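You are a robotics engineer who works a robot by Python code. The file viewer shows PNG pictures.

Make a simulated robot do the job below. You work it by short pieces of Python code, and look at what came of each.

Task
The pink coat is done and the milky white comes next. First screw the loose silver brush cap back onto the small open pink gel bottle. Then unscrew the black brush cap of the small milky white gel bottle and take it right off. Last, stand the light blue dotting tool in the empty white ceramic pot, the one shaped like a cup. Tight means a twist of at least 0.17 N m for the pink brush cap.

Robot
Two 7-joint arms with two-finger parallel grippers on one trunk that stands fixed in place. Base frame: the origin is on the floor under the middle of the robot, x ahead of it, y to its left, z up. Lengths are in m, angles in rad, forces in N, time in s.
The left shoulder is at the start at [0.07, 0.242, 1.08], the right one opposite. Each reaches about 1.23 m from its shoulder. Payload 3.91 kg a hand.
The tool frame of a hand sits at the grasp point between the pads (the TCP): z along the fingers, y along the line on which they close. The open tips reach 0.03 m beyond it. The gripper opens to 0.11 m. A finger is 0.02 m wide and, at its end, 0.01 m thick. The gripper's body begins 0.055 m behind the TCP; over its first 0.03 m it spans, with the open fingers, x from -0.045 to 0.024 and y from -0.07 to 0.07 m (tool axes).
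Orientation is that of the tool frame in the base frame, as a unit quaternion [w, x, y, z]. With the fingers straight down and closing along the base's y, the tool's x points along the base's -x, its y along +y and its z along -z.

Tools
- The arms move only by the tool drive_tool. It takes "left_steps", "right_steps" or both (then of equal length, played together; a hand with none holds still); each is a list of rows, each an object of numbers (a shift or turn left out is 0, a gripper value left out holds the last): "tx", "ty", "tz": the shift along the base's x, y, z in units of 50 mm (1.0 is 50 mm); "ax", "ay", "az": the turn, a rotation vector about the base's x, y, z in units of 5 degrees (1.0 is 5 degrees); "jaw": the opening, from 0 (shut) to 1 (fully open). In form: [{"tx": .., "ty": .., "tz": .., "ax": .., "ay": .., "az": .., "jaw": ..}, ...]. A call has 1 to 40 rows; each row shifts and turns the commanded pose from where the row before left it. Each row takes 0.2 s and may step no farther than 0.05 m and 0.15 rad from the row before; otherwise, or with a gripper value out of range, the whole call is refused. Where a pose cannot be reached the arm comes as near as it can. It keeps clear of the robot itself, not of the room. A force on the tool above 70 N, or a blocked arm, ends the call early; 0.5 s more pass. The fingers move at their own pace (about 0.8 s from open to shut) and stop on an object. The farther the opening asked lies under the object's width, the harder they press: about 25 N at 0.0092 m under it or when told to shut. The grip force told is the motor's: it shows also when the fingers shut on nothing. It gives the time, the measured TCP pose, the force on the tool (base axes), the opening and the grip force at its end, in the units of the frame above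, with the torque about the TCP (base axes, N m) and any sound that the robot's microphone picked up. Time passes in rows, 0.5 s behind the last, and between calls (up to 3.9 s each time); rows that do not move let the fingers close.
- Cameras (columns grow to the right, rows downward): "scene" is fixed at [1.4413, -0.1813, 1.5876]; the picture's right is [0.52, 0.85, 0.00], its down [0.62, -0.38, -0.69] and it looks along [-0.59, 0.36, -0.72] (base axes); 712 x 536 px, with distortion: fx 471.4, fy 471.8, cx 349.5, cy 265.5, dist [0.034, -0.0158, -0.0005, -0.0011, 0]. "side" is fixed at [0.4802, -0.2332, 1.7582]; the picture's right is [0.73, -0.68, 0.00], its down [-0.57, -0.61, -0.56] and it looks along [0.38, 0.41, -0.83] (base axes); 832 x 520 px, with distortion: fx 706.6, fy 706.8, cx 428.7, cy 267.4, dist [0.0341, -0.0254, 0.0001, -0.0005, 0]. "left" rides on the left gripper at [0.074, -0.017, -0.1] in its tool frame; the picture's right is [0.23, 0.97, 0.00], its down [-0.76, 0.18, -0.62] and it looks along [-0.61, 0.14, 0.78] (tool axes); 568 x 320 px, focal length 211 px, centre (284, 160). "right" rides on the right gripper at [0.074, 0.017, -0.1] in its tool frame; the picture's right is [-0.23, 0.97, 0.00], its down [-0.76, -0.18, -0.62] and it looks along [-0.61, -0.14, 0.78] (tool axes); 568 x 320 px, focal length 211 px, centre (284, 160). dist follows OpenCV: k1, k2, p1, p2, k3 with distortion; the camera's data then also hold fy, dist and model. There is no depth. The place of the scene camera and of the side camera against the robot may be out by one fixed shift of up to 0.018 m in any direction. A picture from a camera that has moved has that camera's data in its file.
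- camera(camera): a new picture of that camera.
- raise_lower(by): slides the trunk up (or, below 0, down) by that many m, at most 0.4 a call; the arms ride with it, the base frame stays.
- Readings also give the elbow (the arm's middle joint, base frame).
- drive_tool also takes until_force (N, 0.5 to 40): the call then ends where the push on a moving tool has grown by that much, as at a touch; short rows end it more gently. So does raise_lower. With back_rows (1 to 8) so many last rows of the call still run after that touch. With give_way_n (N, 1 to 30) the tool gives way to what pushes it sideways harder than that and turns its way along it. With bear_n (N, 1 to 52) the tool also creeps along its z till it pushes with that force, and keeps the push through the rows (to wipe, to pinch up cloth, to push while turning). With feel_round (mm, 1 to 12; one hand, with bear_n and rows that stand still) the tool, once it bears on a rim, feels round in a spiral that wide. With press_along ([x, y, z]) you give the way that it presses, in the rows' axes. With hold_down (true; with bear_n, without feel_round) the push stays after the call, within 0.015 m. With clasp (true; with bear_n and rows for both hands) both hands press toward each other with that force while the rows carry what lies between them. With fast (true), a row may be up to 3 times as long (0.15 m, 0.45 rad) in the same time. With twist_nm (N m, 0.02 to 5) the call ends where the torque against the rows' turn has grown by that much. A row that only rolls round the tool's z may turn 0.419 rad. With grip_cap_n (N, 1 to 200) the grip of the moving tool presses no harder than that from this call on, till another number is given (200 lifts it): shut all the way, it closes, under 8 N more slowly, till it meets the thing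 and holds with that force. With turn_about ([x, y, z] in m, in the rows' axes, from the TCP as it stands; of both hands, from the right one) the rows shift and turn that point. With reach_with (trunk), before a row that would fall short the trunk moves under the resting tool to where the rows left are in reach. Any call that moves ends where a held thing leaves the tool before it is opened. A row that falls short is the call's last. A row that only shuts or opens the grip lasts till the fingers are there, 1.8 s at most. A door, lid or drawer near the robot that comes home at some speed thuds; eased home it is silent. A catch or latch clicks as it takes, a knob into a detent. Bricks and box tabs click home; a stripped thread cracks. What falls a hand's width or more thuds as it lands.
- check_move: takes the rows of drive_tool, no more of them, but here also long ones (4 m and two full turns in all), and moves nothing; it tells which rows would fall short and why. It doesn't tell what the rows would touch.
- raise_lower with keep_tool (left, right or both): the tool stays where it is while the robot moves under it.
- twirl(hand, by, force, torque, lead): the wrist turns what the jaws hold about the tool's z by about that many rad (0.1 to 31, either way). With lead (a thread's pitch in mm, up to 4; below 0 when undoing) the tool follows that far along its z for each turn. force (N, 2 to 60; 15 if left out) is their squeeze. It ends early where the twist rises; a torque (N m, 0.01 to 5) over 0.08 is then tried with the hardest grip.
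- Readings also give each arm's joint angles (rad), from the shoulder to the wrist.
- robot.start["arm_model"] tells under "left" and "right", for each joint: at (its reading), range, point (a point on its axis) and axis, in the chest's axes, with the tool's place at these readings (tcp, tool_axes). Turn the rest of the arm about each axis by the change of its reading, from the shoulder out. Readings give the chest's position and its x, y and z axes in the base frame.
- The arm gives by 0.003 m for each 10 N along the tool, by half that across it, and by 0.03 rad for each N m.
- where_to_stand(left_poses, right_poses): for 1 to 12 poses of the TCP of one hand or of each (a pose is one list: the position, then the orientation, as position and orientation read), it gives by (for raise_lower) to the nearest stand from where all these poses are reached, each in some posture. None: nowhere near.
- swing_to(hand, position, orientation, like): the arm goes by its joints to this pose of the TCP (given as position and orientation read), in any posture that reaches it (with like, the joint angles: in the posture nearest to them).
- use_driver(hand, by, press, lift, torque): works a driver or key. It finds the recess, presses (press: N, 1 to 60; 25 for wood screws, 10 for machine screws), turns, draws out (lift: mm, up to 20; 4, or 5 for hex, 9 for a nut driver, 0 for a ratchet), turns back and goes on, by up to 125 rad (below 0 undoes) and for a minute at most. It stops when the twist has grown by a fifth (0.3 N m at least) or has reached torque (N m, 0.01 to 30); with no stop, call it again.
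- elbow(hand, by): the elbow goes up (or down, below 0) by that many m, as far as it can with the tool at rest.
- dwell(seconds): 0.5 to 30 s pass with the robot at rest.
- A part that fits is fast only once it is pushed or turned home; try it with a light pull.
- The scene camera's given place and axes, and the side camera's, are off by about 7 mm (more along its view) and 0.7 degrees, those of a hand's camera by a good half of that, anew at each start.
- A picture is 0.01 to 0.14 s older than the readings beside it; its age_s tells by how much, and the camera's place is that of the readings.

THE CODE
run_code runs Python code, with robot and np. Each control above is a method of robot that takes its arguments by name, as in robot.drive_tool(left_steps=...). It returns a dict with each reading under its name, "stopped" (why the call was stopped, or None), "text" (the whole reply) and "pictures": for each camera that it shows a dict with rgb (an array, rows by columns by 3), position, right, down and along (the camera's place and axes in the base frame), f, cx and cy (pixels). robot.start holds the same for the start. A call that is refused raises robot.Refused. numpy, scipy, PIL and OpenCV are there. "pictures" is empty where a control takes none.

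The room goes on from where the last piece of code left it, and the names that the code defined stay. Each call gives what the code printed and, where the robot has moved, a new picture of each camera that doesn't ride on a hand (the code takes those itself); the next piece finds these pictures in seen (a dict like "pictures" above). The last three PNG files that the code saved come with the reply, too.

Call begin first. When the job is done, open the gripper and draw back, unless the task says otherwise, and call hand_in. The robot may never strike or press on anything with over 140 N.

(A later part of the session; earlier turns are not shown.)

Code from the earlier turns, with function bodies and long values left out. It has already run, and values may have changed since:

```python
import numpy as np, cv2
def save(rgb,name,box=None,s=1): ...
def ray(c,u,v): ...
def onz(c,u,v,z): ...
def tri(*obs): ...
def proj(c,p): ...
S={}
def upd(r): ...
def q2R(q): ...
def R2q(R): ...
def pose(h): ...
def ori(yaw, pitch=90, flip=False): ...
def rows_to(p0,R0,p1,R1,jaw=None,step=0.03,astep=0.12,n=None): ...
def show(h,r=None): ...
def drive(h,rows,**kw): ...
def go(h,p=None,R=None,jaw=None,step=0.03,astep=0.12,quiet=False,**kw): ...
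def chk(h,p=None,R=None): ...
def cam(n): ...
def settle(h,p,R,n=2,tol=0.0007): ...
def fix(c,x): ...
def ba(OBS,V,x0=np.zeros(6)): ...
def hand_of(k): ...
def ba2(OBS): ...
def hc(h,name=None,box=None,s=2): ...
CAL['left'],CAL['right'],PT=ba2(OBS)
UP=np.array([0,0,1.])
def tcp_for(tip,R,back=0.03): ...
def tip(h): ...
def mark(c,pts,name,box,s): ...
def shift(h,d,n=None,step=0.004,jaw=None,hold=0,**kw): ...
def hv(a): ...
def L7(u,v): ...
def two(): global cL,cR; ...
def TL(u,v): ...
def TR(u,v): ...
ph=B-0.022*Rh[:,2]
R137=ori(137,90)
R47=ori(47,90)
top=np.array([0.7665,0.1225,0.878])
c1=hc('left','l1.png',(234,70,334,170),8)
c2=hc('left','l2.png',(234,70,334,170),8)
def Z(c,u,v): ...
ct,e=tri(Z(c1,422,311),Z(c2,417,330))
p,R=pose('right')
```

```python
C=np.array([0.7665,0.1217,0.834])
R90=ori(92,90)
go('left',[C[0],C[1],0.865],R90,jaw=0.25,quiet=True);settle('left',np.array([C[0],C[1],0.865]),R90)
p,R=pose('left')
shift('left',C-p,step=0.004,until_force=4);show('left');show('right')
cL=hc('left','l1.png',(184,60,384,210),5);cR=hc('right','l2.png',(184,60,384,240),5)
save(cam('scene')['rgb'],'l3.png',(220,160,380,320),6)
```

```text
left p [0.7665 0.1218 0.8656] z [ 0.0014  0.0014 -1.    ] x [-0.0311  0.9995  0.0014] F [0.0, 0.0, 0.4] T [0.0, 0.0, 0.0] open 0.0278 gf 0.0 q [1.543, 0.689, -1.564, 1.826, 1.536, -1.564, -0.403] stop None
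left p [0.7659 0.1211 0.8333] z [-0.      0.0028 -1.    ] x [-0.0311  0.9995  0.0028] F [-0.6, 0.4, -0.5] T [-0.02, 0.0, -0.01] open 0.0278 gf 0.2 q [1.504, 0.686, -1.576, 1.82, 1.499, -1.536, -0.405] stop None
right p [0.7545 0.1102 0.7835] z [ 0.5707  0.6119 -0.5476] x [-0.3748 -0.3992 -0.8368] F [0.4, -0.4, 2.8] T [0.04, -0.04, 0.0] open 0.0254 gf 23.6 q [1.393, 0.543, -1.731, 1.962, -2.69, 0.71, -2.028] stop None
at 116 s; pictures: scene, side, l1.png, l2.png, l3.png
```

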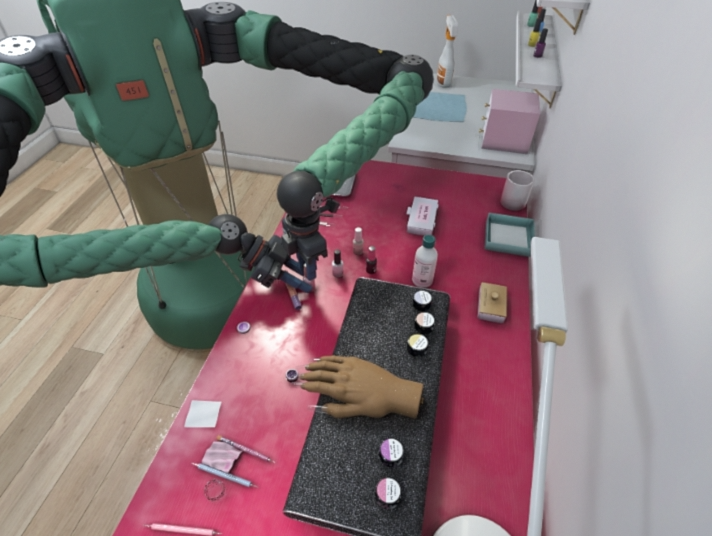

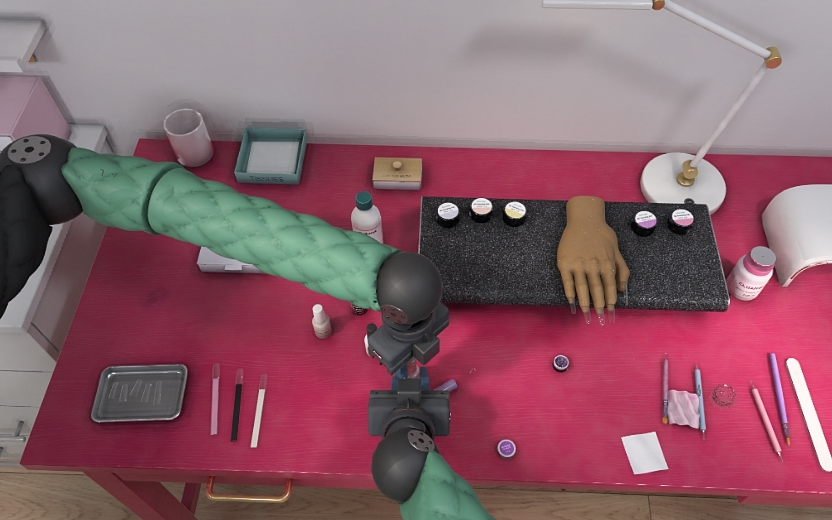

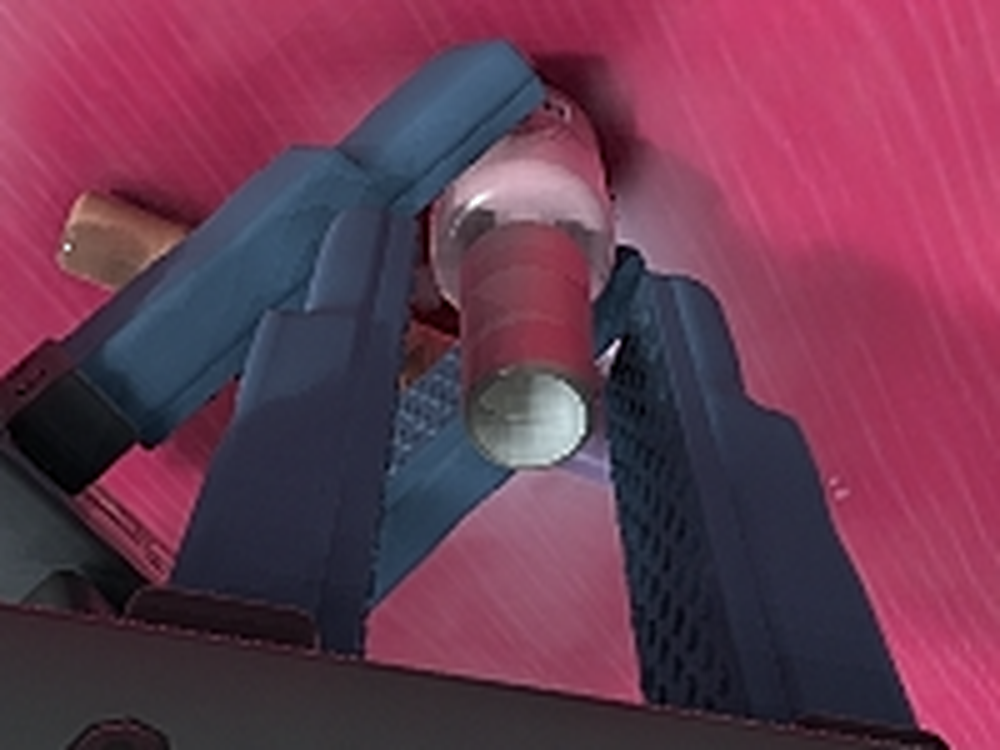

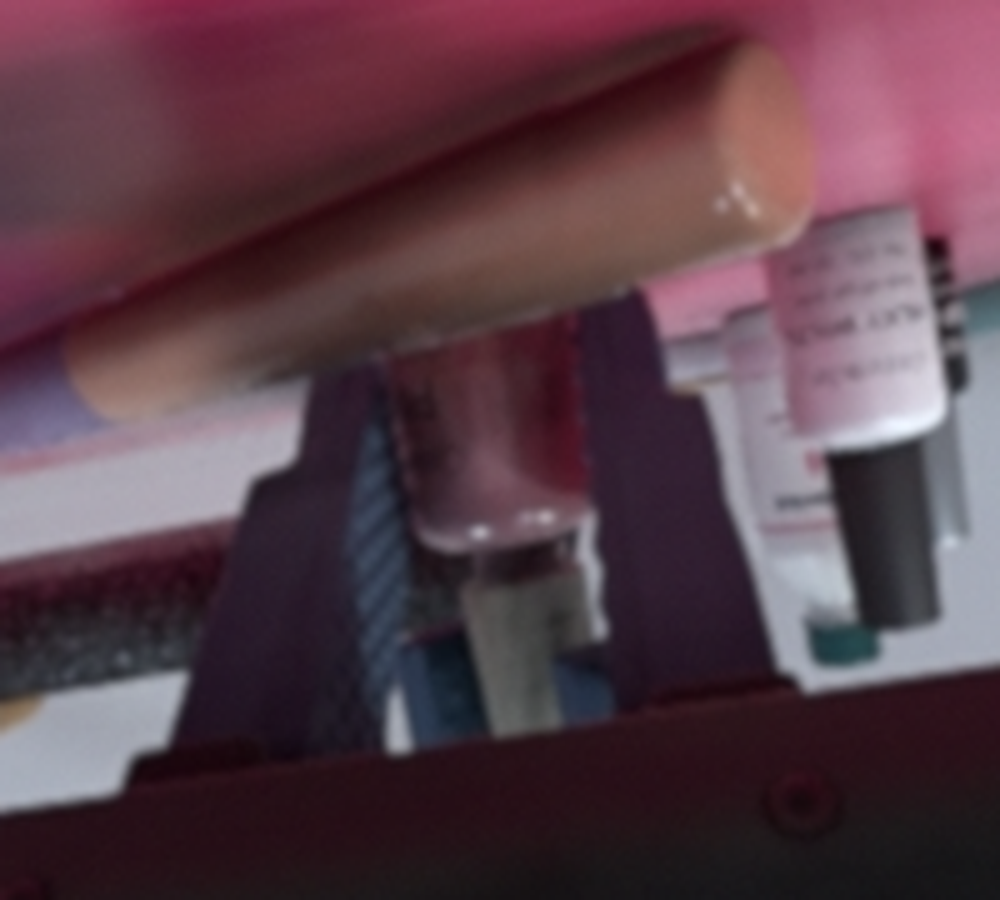

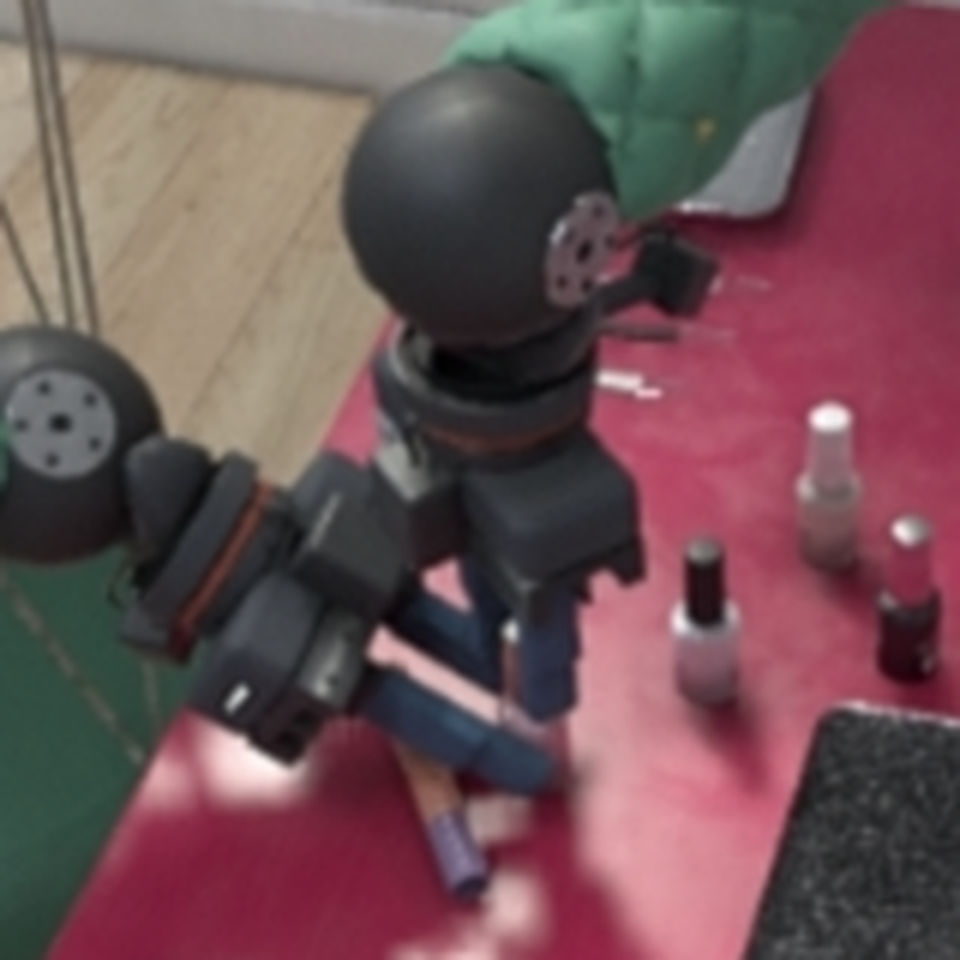

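```python
print(robot.check_move(left_steps=[{'az':4.0}]*9)['text'])
print(robot.check_move(left_steps=[{'az':-4.0}]*7)['text'])
def mean_ft(sec=1.0):
    upd(robot.dwell(seconds=sec))
    for h in('left','right'): print(h,'p',S[h+'_position'],'F',S[h+'_force'],'T',S[h+'_torque'],'open',S[h+'_opening'],S[h+'_grasp_force'])
shift('left',[0.0007,0.0006,0],hold=1)
mean_ft()
drive('left',[{'jaw':0.0}]+[{'tx':0}]*3,grip_cap_n=10)
mean_ft()
```

```text
every row is in reach
every row is in reach
left p [0.7669, 0.1214, 0.8324] F [0.0, 0.2, 0.1] T [0.01, 0.02, 0.02] open 0.0278 0.1
right p [0.7545, 0.1102, 0.7835] F [0.2, -0.1, 3.4] T [0.02, -0.08, 0.01] open 0.0254 23.7
left p [0.7673, 0.1218, 0.8323] F [-0.6, 0.5, -0.6] T [0.02, -0.01, 0.01] open 0.0164 9.0
right p [0.7546, 0.1102, 0.7836] F [0.7, -0.4, 3.0] T [0.05, 0.01, -0.02] open 0.0254 23.1
at 120 s; pictures: scene, side
```

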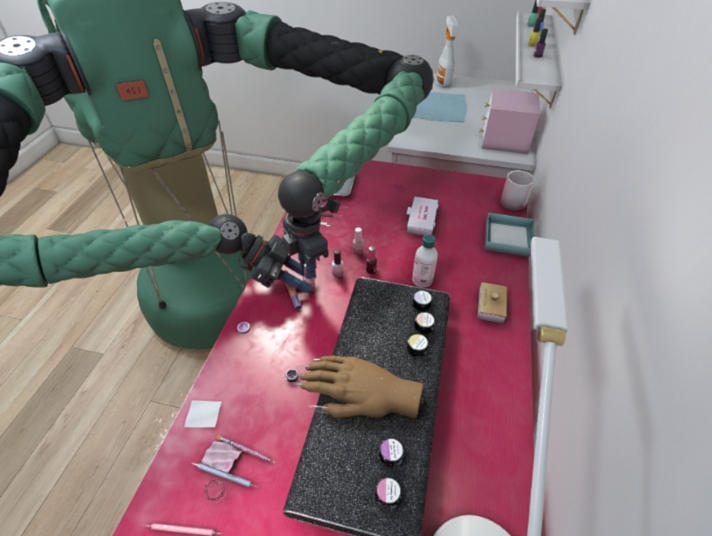

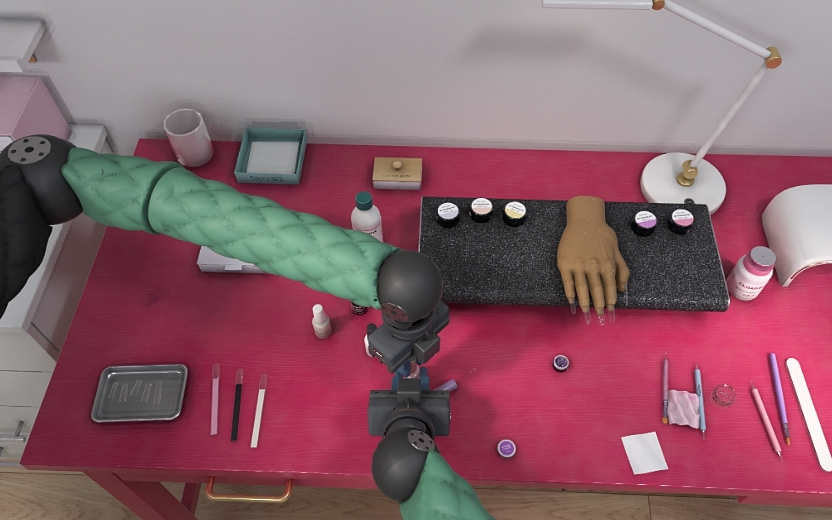

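```python
drive('left',[{'jaw':0.10},{'tx':0}],grip_cap_n=200);show('left')
r=upd(robot.twirl(hand='left',by=3.0,force=15,torque=0.22,lead=2.5));print(r['text'])
cL=hc('left','l1.png',(184,60,384,210),5);cR=hc('right','l2.png',(234,110,334,220),8)
```

```text
left p [0.7673 0.1218 0.8323] z [-0.0029  0.0028 -1.    ] x [-0.0396  0.9992  0.0029] F [-2.0, 1.1, -0.2] T [0.02, 0.04, 0.02] open 0.0164 gf 14.8 q [1.504, 0.686, -1.574, 1.815, 1.501, -1.539, -0.401] stop None
time: 134.3
left_position: [0.766, 0.1222, 0.8314]
left_orientation: [0.003, 0.939, 0.344, -0.001]
left_force: [-0.4, -0.3, -0.1]
left_mean force: [-0.13, 0.05, -0.24]
left_torque: [0.03, 0.0, 0.02]
left_opening: 0.0263
left_grasp_force: 0.0
left_joint angles: [1.386, 0.682, -1.419, 1.819, 1.433, -1.63, -1.319]
left_elbow: [0.506, 0.5562, 0.9988]
right_position: [0.7543, 0.1102, 0.7835]
right_orientation: [0.437, -0.349, 0.807, 0.19]
right_force: [0.6, 0.6, 3.2]
right_mean force: [0.28, -0.47, 3.49]
right_torque: [0.02, -0.07, -0.01]
right_opening: 0.0254
right_grasp_force: 23.7
right_joint angles: [1.396, 0.543, -1.731, 1.963, -2.684, 0.712, -2.028]
right_elbow: [0.5442, -0.492, 0.9867]
trunk travel left (down, up): [-0.525, 0.415]
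chest position: [0.0112, 0.0005, 1.076]
chest axes: [[0.9999, 0.0, -0.0102], [0.0, 1.0, -0.0007], [0.0102, 0.0007, 0.9999]]
fingers rolled: 3.002
strokes: 3
at 134 s; pictures: scene, side, l1.png, l2.png
```

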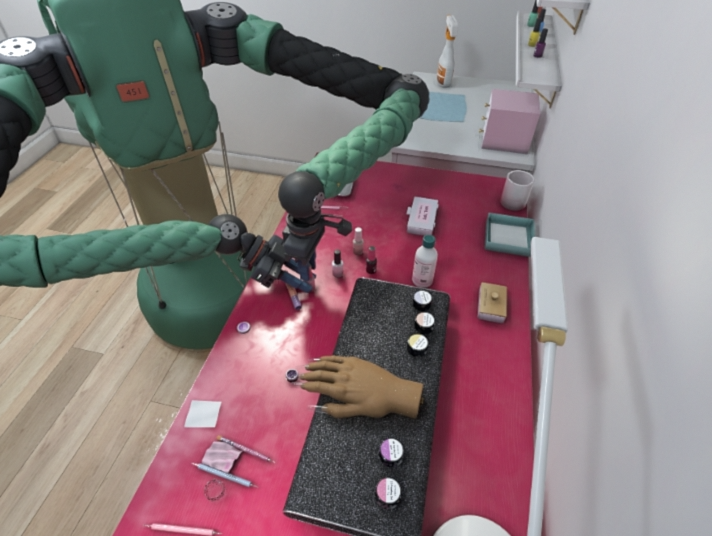

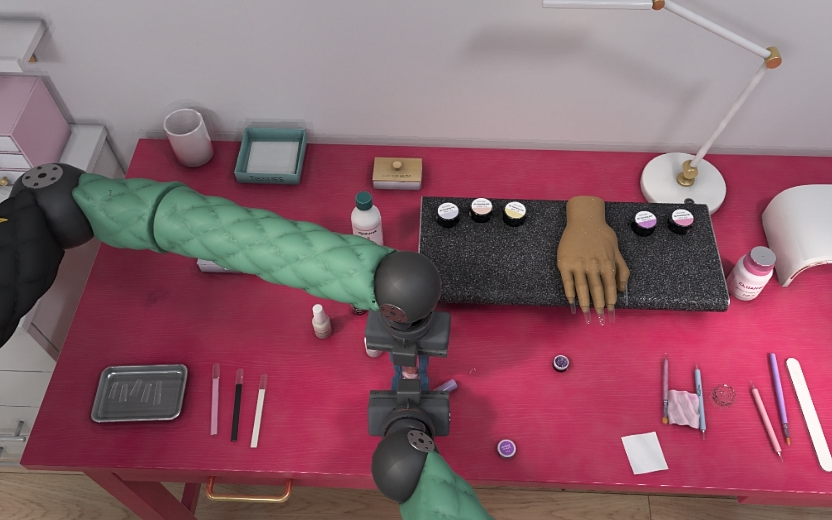

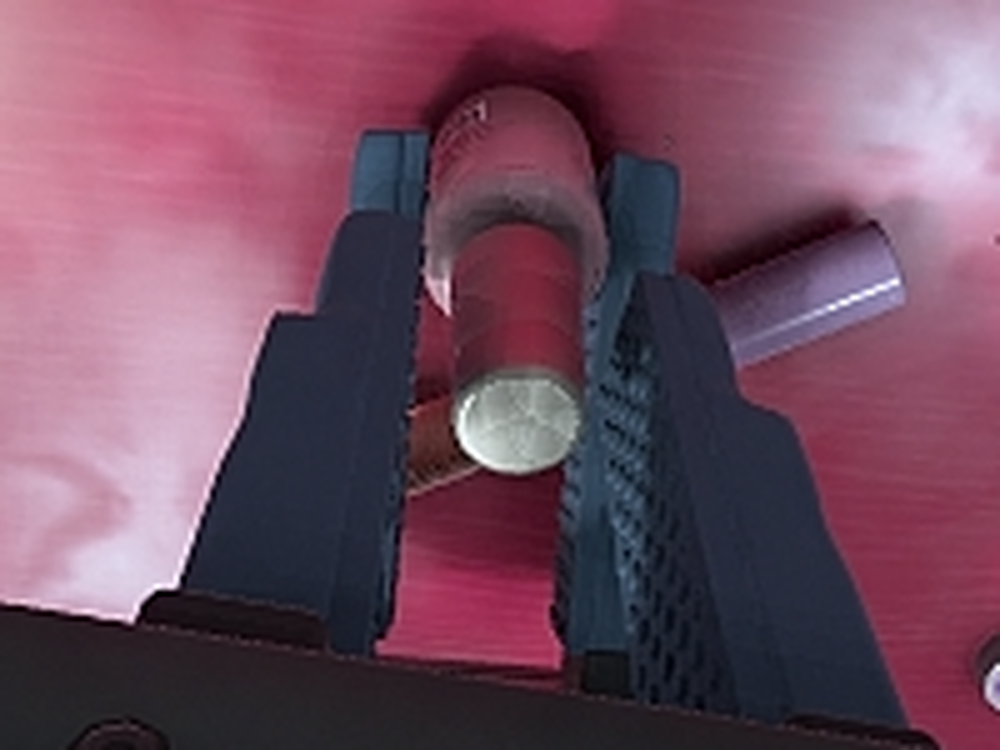

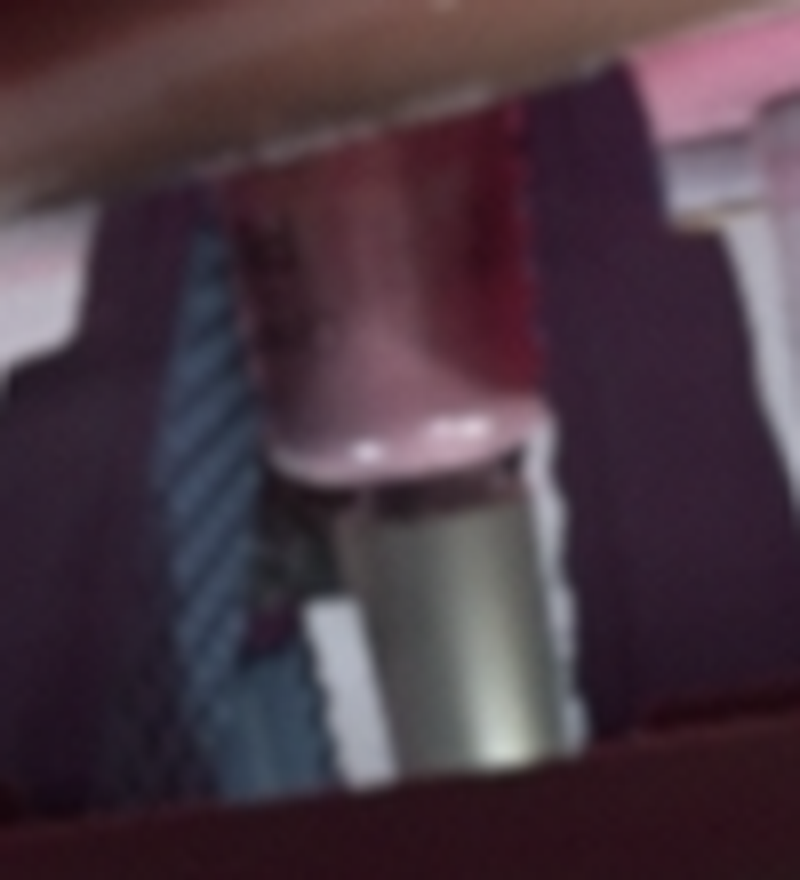

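```python
def brief(r): print('\n'.join(l for l in r['text'].split('\n') if not any(k in l for k in('elbow','chest','trunk','joint angles'))))
r=upd(robot.twirl(hand='left',by=7.0,force=15,torque=0.22,lead=2.5));brief(r)
cL=hc('left','l1.png',(184,60,384,210),5);cR=hc('right','l2.png',(234,110,334,220),8)
```

```text
time: 159.9
left_position: [0.766, 0.1215, 0.8289]
left_orientation: [0.002, 1.0, -0.008, -0.003]
left_force: [0.1, 0.0, -0.2]
left_mean force: [0.42, 0.55, 0.97]
left_torque: [-0.03, -0.02, -0.05]
left_opening: 0.0282
left_grasp_force: 0.2
right_position: [0.7539, 0.1098, 0.7836]
right_orientation: [0.437, -0.35, 0.807, 0.19]
right_force: [-0.5, -1.2, 1.3]
right_mean force: [-0.3, -1.16, 1.76]
right_torque: [-0.04, -0.01, -0.06]
right_opening: 0.0254
right_grasp_force: 23.1
fingers rolled: 6.999
strokes: 3
at 160 s; pictures: scene, side, l1.png, l2.png
```

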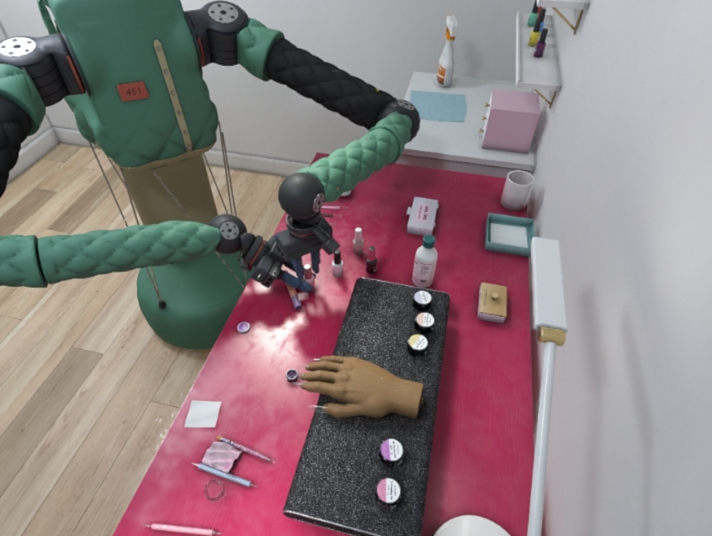

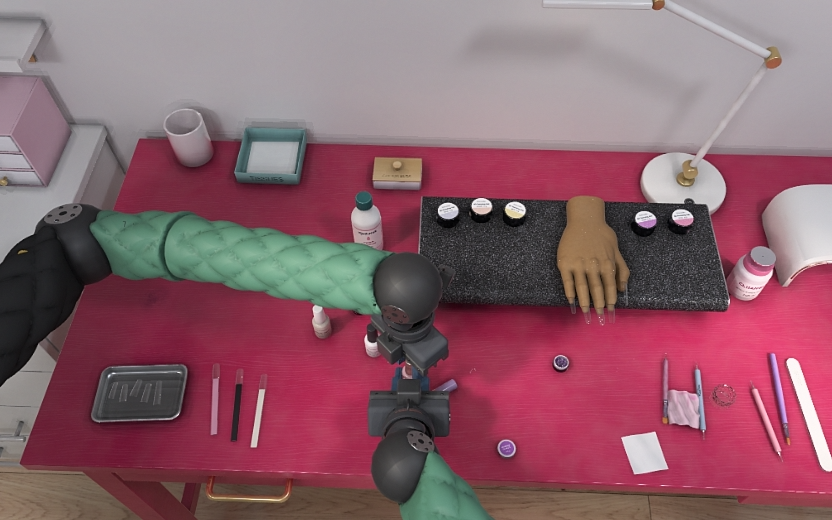

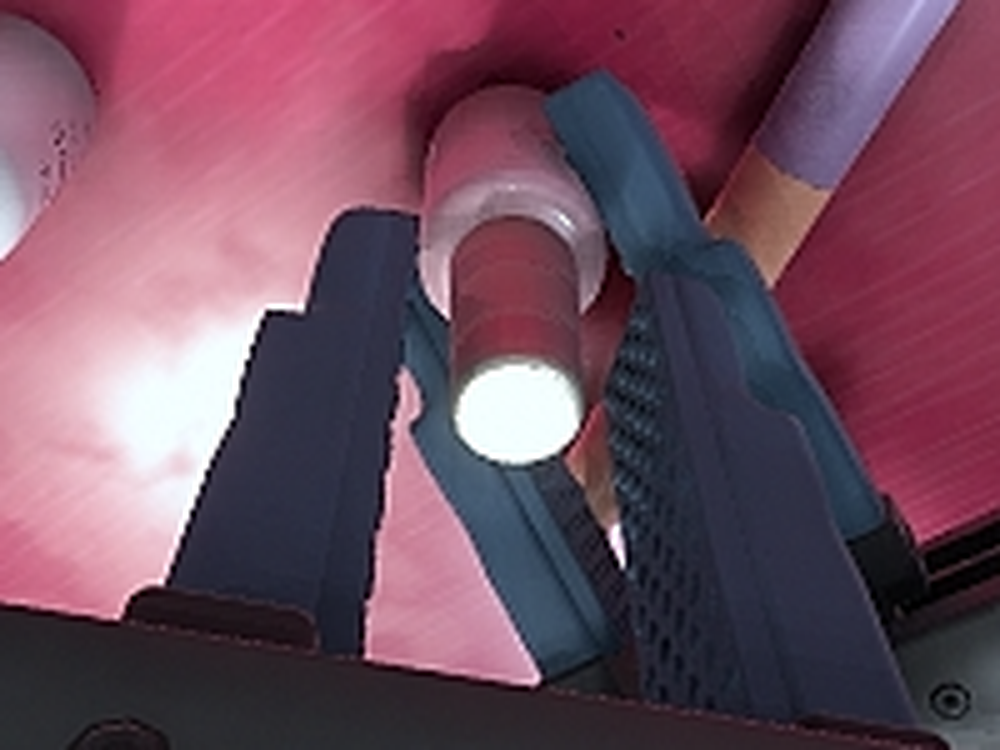

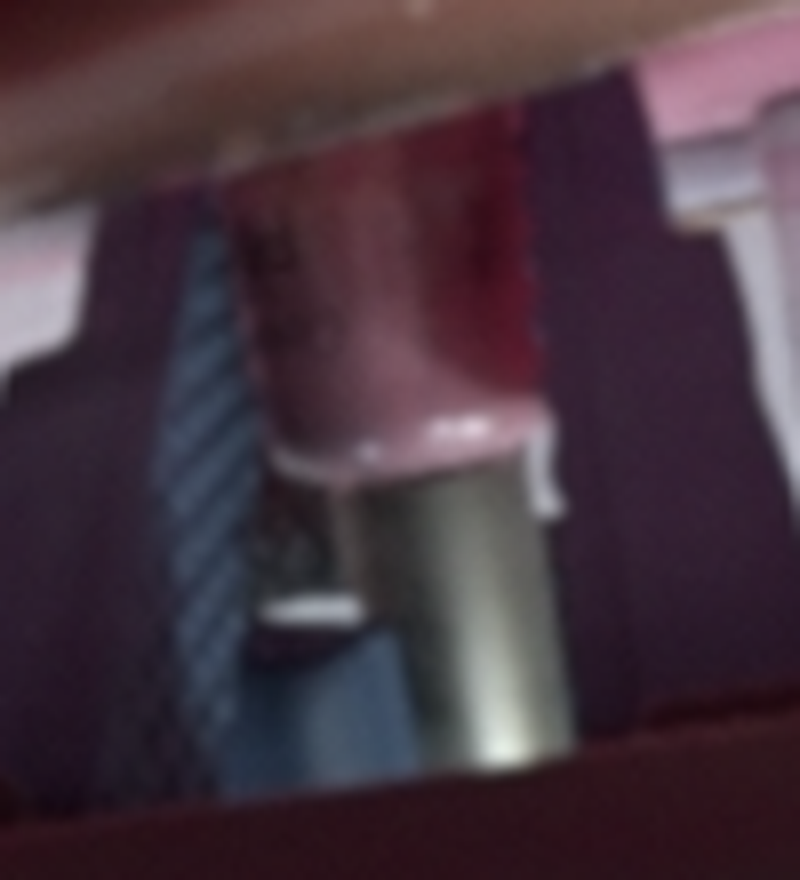

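```python
print(S['left_elbow'],S['left_joint angles'])
shift('left',[0,0,0.002],hold=1)
r=upd(robot.elbow(hand='left',by=0.1));show('left');print(S['left_elbow'])
C2=np.array([0.7665,0.1215,0.8305])
go('left',C2,ori(120,90),astep=0.14,quiet=True);settle('left',C2,ori(120,90))
r=upd(robot.twirl(hand='left',by=2.0,force=25,torque=0.22,lead=2.5));brief(r)
cL=hc('left','l1.png',(184,60,384,210),5);cR=hc('right','l2.png',(234,110,334,220),8)
```

```text
[0.4981, 0.5403, 0.9335] [1.218, 0.646, -1.203, 1.817, 1.33, -1.773, -2.063]
left p [0.7654 0.1214 0.8317] z [-0.006 -0.004 -1.   ] x [ 0.9999 -0.016  -0.006 ] F [-0.7, -0.2, 0.8] T [-0.02, 0.0, -0.02] open 0.0282 gf 0.1 q [1.443, 0.688, -1.492, 1.82, 1.471, -1.587, -2.03] stop None
[0.5075, 0.5601, 1.0226]
left p [0.7662 0.1227 0.8313] z [ 0.0072  0.0005 -1.    ] x [-0.5     0.866  -0.0032] F [0.1, -0.1, 0.4] T [-0.02, -0.04, 0.0] open 0.0282 gf 0.1 q [1.381, 0.682, -1.415, 1.822, 1.419, -1.634, 0.075] stop None
time: 176.8
left_position: [0.7665, 0.1224, 0.8305]
left_orientation: [0.001, 0.646, 0.763, 0.0]
left_force: [1.4, -0.5, -0.7]
left_mean force: [-0.11, 0.04, -0.09]
left_torque: [0.01, -0.01, 0.0]
left_opening: 0.0268
left_grasp_force: 0.1
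right_position: [0.7541, 0.11, 0.7835]
right_orientation: [0.438, -0.349, 0.806, 0.19]
right_force: [-0.1, 0.2, 2.2]
right_mean force: [-0.16, 0.07, 1.87]
right_torque: [0.0, -0.04, -0.01]
right_opening: 0.0254
right_grasp_force: 22.8
fingers rolled: 0.192
strokes: 2
stopped: the twist at the wrist rose to the torque asked for
at 177 s; pictures: scene, side, l1.png, l2.png
```

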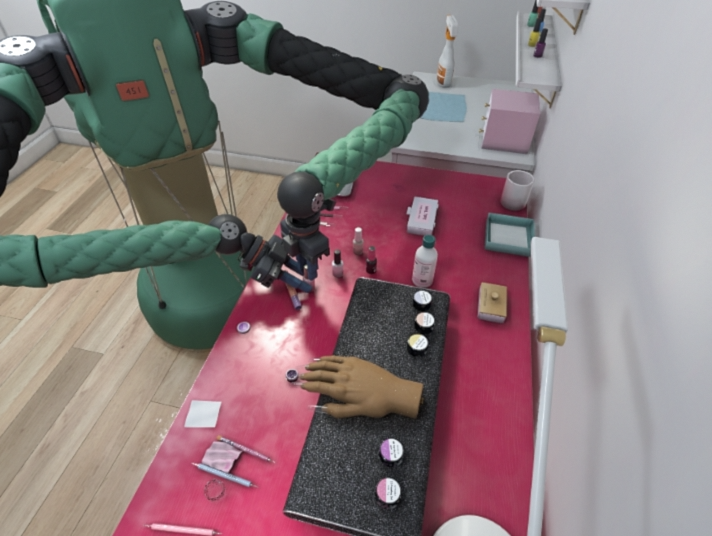

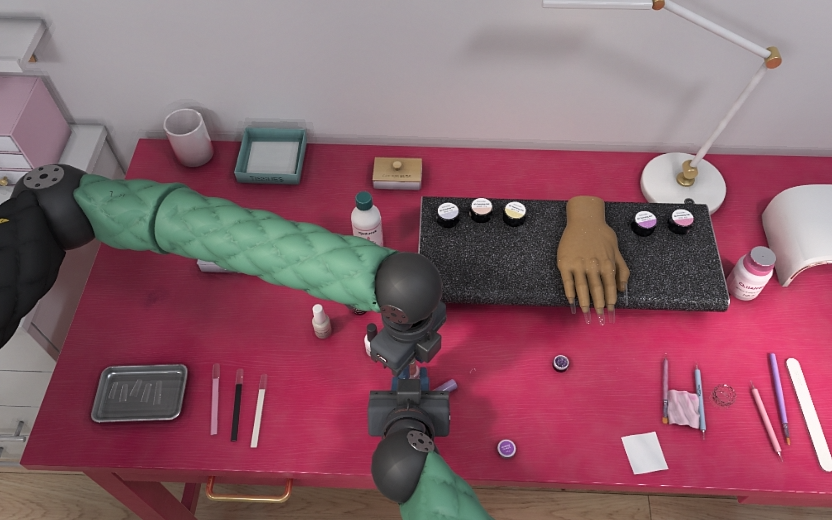

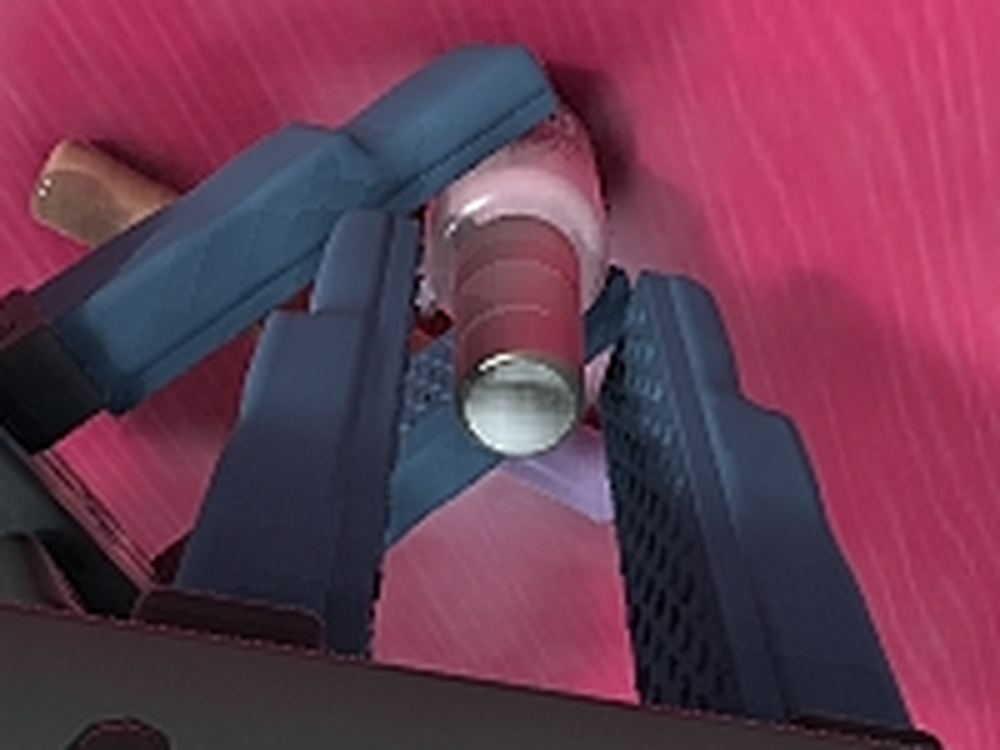

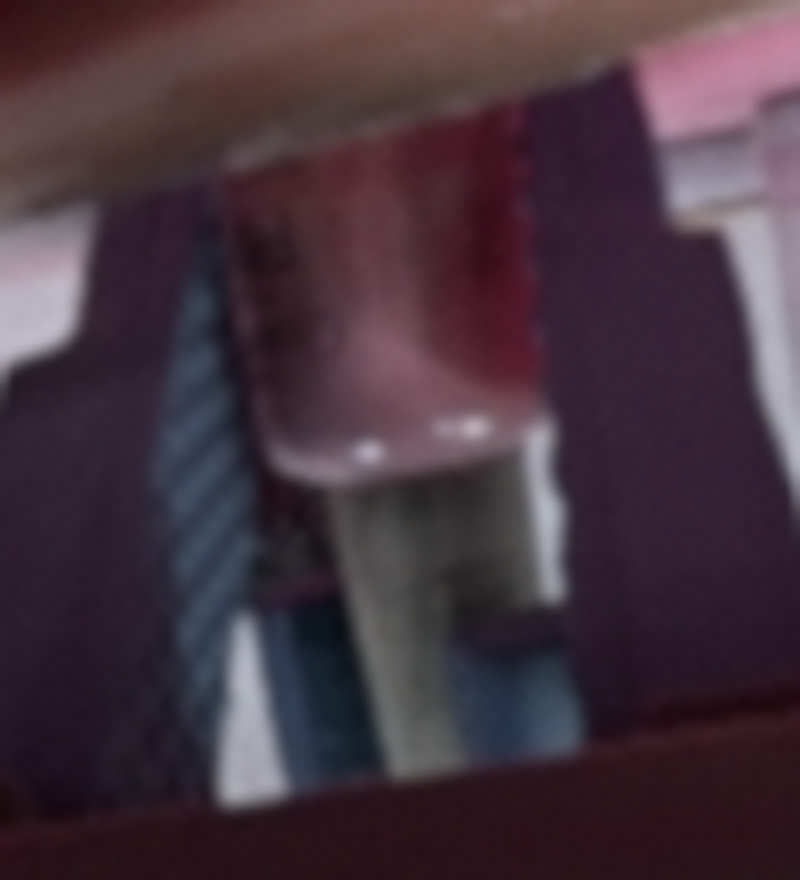

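```python
def avg(n=6):
    T={'left':[],'right':[]};Fo={'left':[],'right':[]}
    for i in range(n):
        upd(robot.dwell(seconds=0.5))
        for h in T: T[h].append(S[h+'_torque']);Fo[h].append(S[h+'_force'])
    return {h:(np.mean(Fo[h],0),np.mean(T[h],0)) for h in T}
def yaw(h):
    R=pose(h)[1]; return np.degrees(np.arctan2(R[1,0],R[0,0]))
a0=avg();print('open',a0)
drive('left',[{'jaw':0.0}]+[{'tx':0}]*4)
a1=avg();print('shut',a1,S['left_grasp_force'],yaw('left'))
for i in range(10):
    drive('left',[{'az':-0.2},{'tx':0}])
    a=avg(4);tz=a['left'][1][2]-a0['left'][1][2]
    print(i,round(yaw('left'),1),round(tz,3),a['left'][0],a['right'][1]-a0['right'][1])
    if tz>0.20: break
```

```text
open {'left': (array([-0.0667,  0.0667,  0.0167]), array([-0.0067, -0.0067, -0.0033])), 'right': (array([-0.0667,  0.1   ,  2.05  ]), array([ 0.0017, -0.0367,  0.005 ]))}
shut {'left': (array([ 0.1833,  0.2   , -0.1333]), array([0.0067, 0.0033, 0.0067])), 'right': (array([ 0.2   , -0.1167,  2.1833]), array([ 0.0067, -0.0333, -0.0033]))} 24.6 99.49368601391082
0 98.9 0.213 [ 1.3   -1.     1.775] [-0.0267 -0.0283 -0.1925]
at 187 s; pictures: scene, side
```

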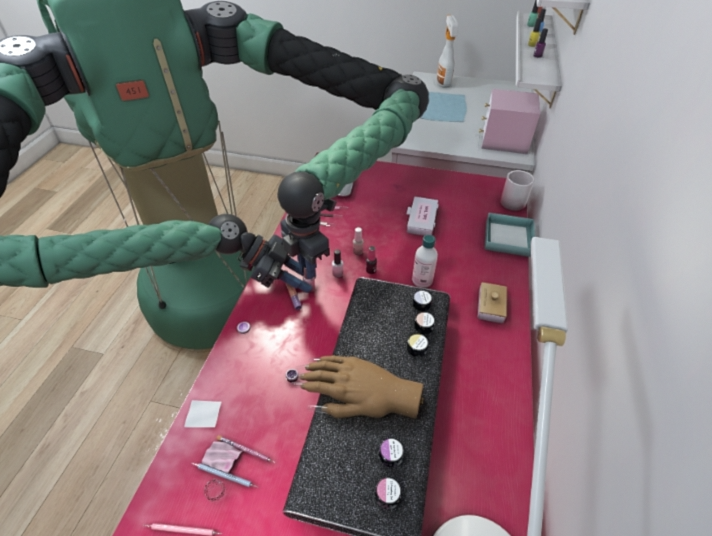

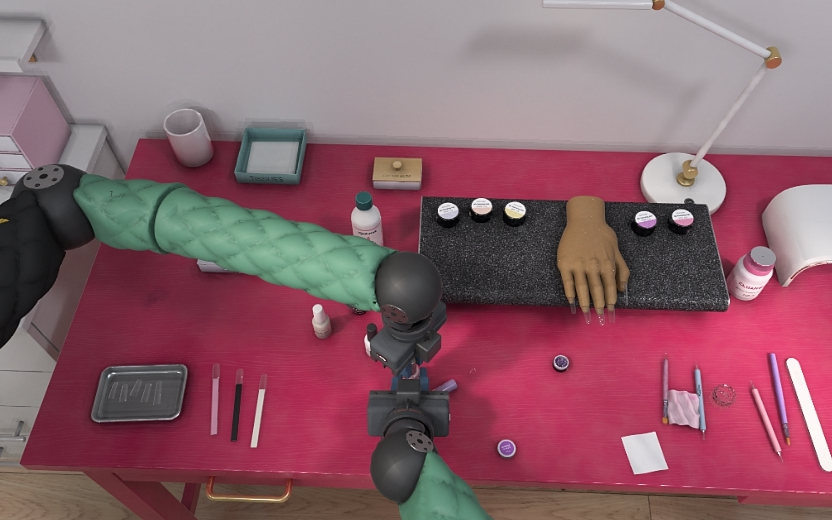

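```python
print(avg(6))
drive('left',[{'jaw':0.26},{'tx':0},{'tx':0}])
shift('left',[0,0,0.06],step=0.012)
drive('right',[{'jaw':0.28},{'jaw':0.35},{'tx':0},{'tx':0}])
p,R=pose('right')
shift('right',-0.05*R[:,2]+0.01*UP,step=0.008);show('right')
cR=hc('right','l1.png',(184,20,384,200),5)
Mk=PT['black'].copy()
t=np.array([Mk[0],Mk[1],0.885])
go('left',t,ori(137,90),step=0.015,quiet=True);settle('left',t,ori(137,90));upd(robot.dwell(seconds=0.5))
c1=hc('left','l2.png',(234,70,334,170),8);save(c1['rgb'],'l3.png',s=2)
```

```text
{'left': (array([ 1.2833, -1.25  ,  1.6333]), array([-0.03  , -0.0483,  0.18  ])), 'right': (array([-1.3333,  0.6333,  1.0667]), array([-0.0317, -0.0617, -0.165 ]))}
right p [0.7259 0.0786 0.8208] z [ 0.5719  0.6121 -0.5462] x [-0.3736 -0.3985 -0.8376] F [0.1, 0.2, 0.1] T [-0.02, 0.02, -0.01] open 0.0388 gf 0.0 q [1.428, 0.616, -1.721, 2.073, -2.66, 0.749, -2.03] stop None
left p [0.7608 0.2021 0.8863] z [ 0.0019 -0.0007 -1.    ] x [-0.7305  0.6829 -0.0019] F [0.4, -0.1, 0.2] T [-0.05, 0.01, 0.04] open 0.0286 gf 0.1 q [1.393, 0.808, -1.339, 1.864, 1.473, -1.696, 0.284] stop None
at 199 s; pictures: scene, side, l1.png, l2.png, l3.png
```

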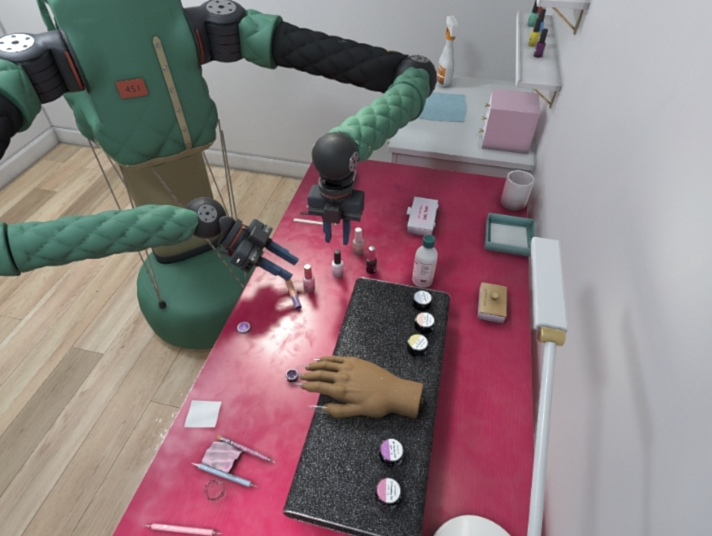

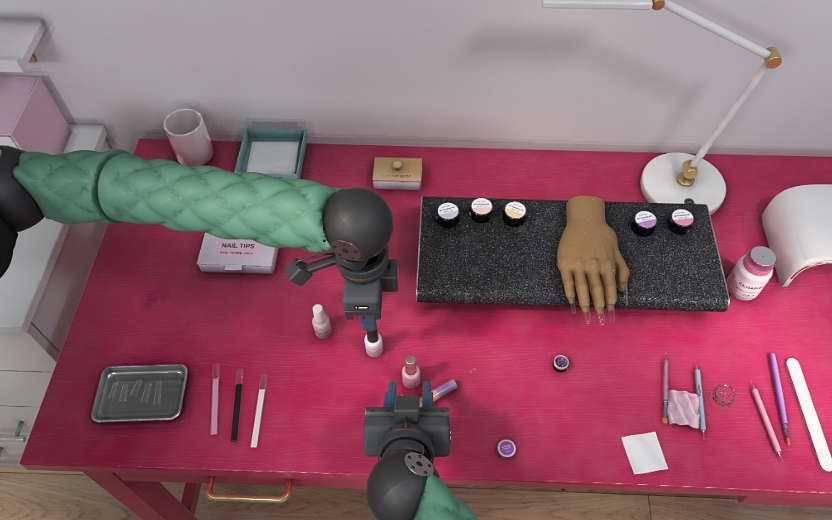

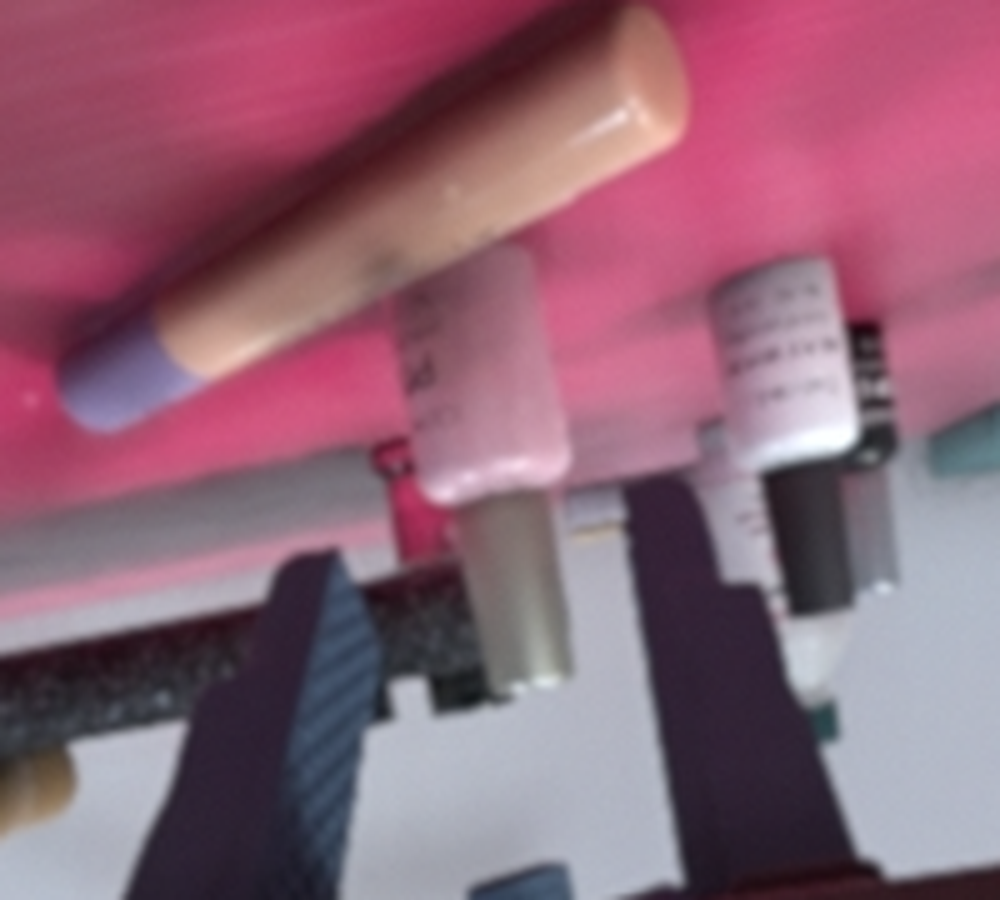

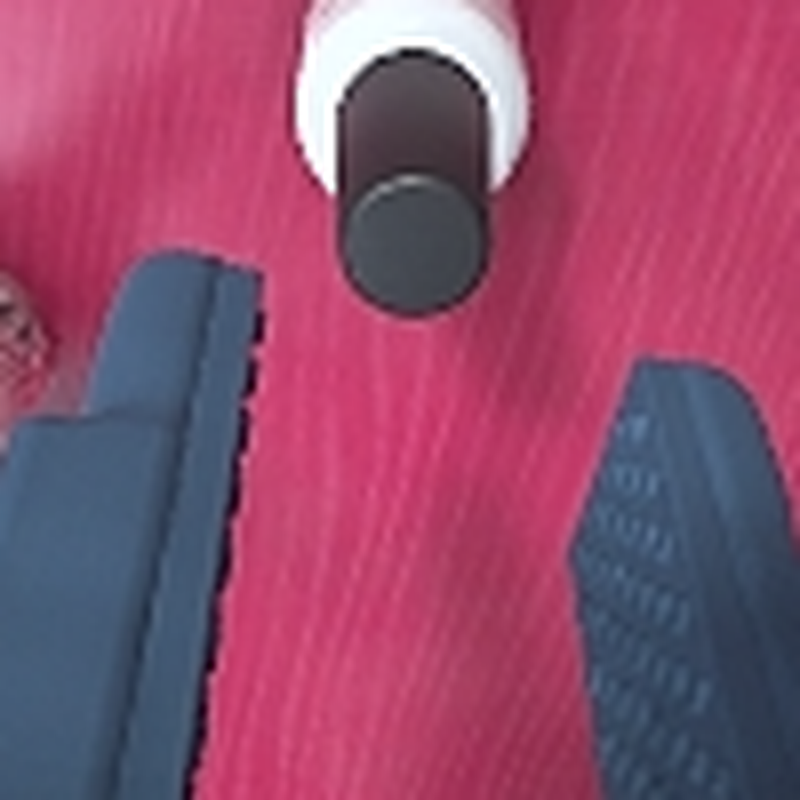

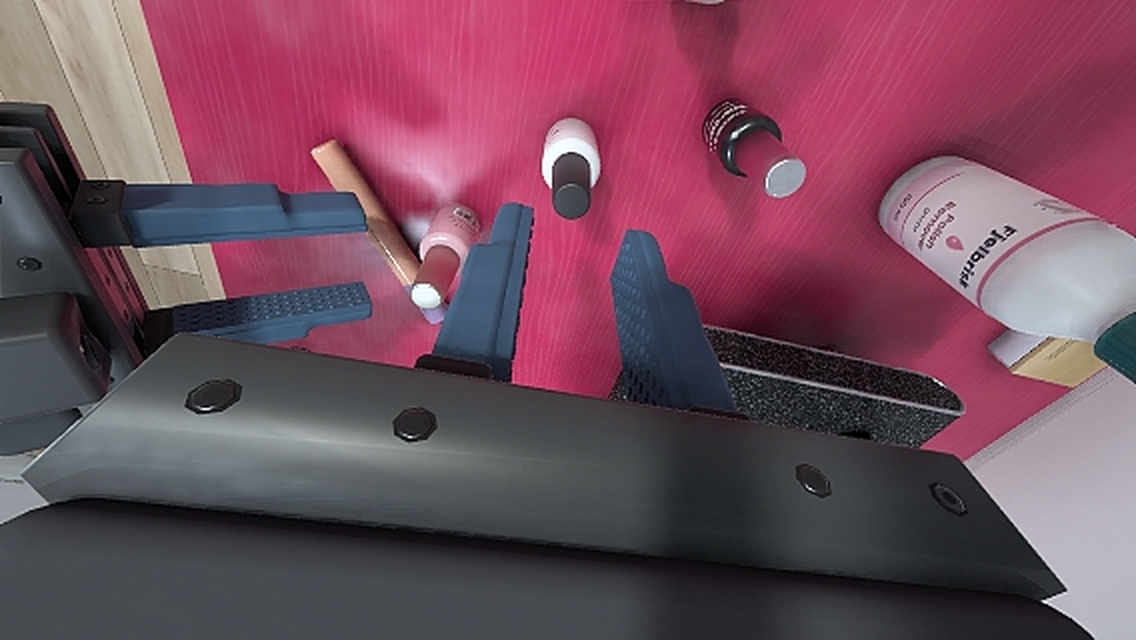

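```python
cM1=c1
p,R=pose('right')
tgt=np.array([0.7542,0.1100,0.7828])
shift('right',tgt-0.015*R[:,2]-p,step=0.006,until_force=4)
p,R=pose('right');shift('right',tgt-p,step=0.003,until_force=4);show('right')
drive('right',[{'jaw':0.0}]+[{'tx':0}]*3,grip_cap_n=6)
drive('right',[{'jaw':0.0}]+[{'tx':0}]*4,grip_cap_n=200);show('right')
t=np.array([0.7665,0.1217,0.875])
go('left',t,ori(120,90),step=0.015,quiet=True);settle('left',t,ori(120,90));upd(robot.dwell(seconds=0.5))
c2=hc('left');mark(c2,[[0.7665,0.1217,0.822]],'l1.png',(234,70,334,170),8)
```

```text
right p [0.7552 0.1108 0.7825] z [ 0.5735  0.6102 -0.5465] x [-0.3743 -0.3982 -0.8375] F [0.8, 0.0, 0.3] T [-0.04, 0.01, -0.01] open 0.0388 gf 0.0 q [1.377, 0.539, -1.723, 1.955, -2.695, 0.712, -2.037] stop None
right p [0.7549 0.1106 0.7828] z [ 0.5726  0.6116 -0.5459] x [-0.3745 -0.3972 -0.8378] F [-1.6, 0.4, 1.9] T [0.07, 0.0, 0.05] open 0.0257 gf 23.8 q [1.377, 0.541, -1.721, 1.957, -2.693, 0.71, -2.037] stop None
left p [0.7668 0.1214 0.875 ] z [ 0.0013  0.0062 -1.    ] x [-0.4976  0.8674  0.0047] F [0.5, -0.8, -0.6] T [0.01, 0.0, 0.01] open 0.0286 gf 0.0 q [1.405, 0.674, -1.375, 1.82, 1.454, -1.696, 0.077] stop None
at 210 s; pictures: scene, side, l1.png
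```

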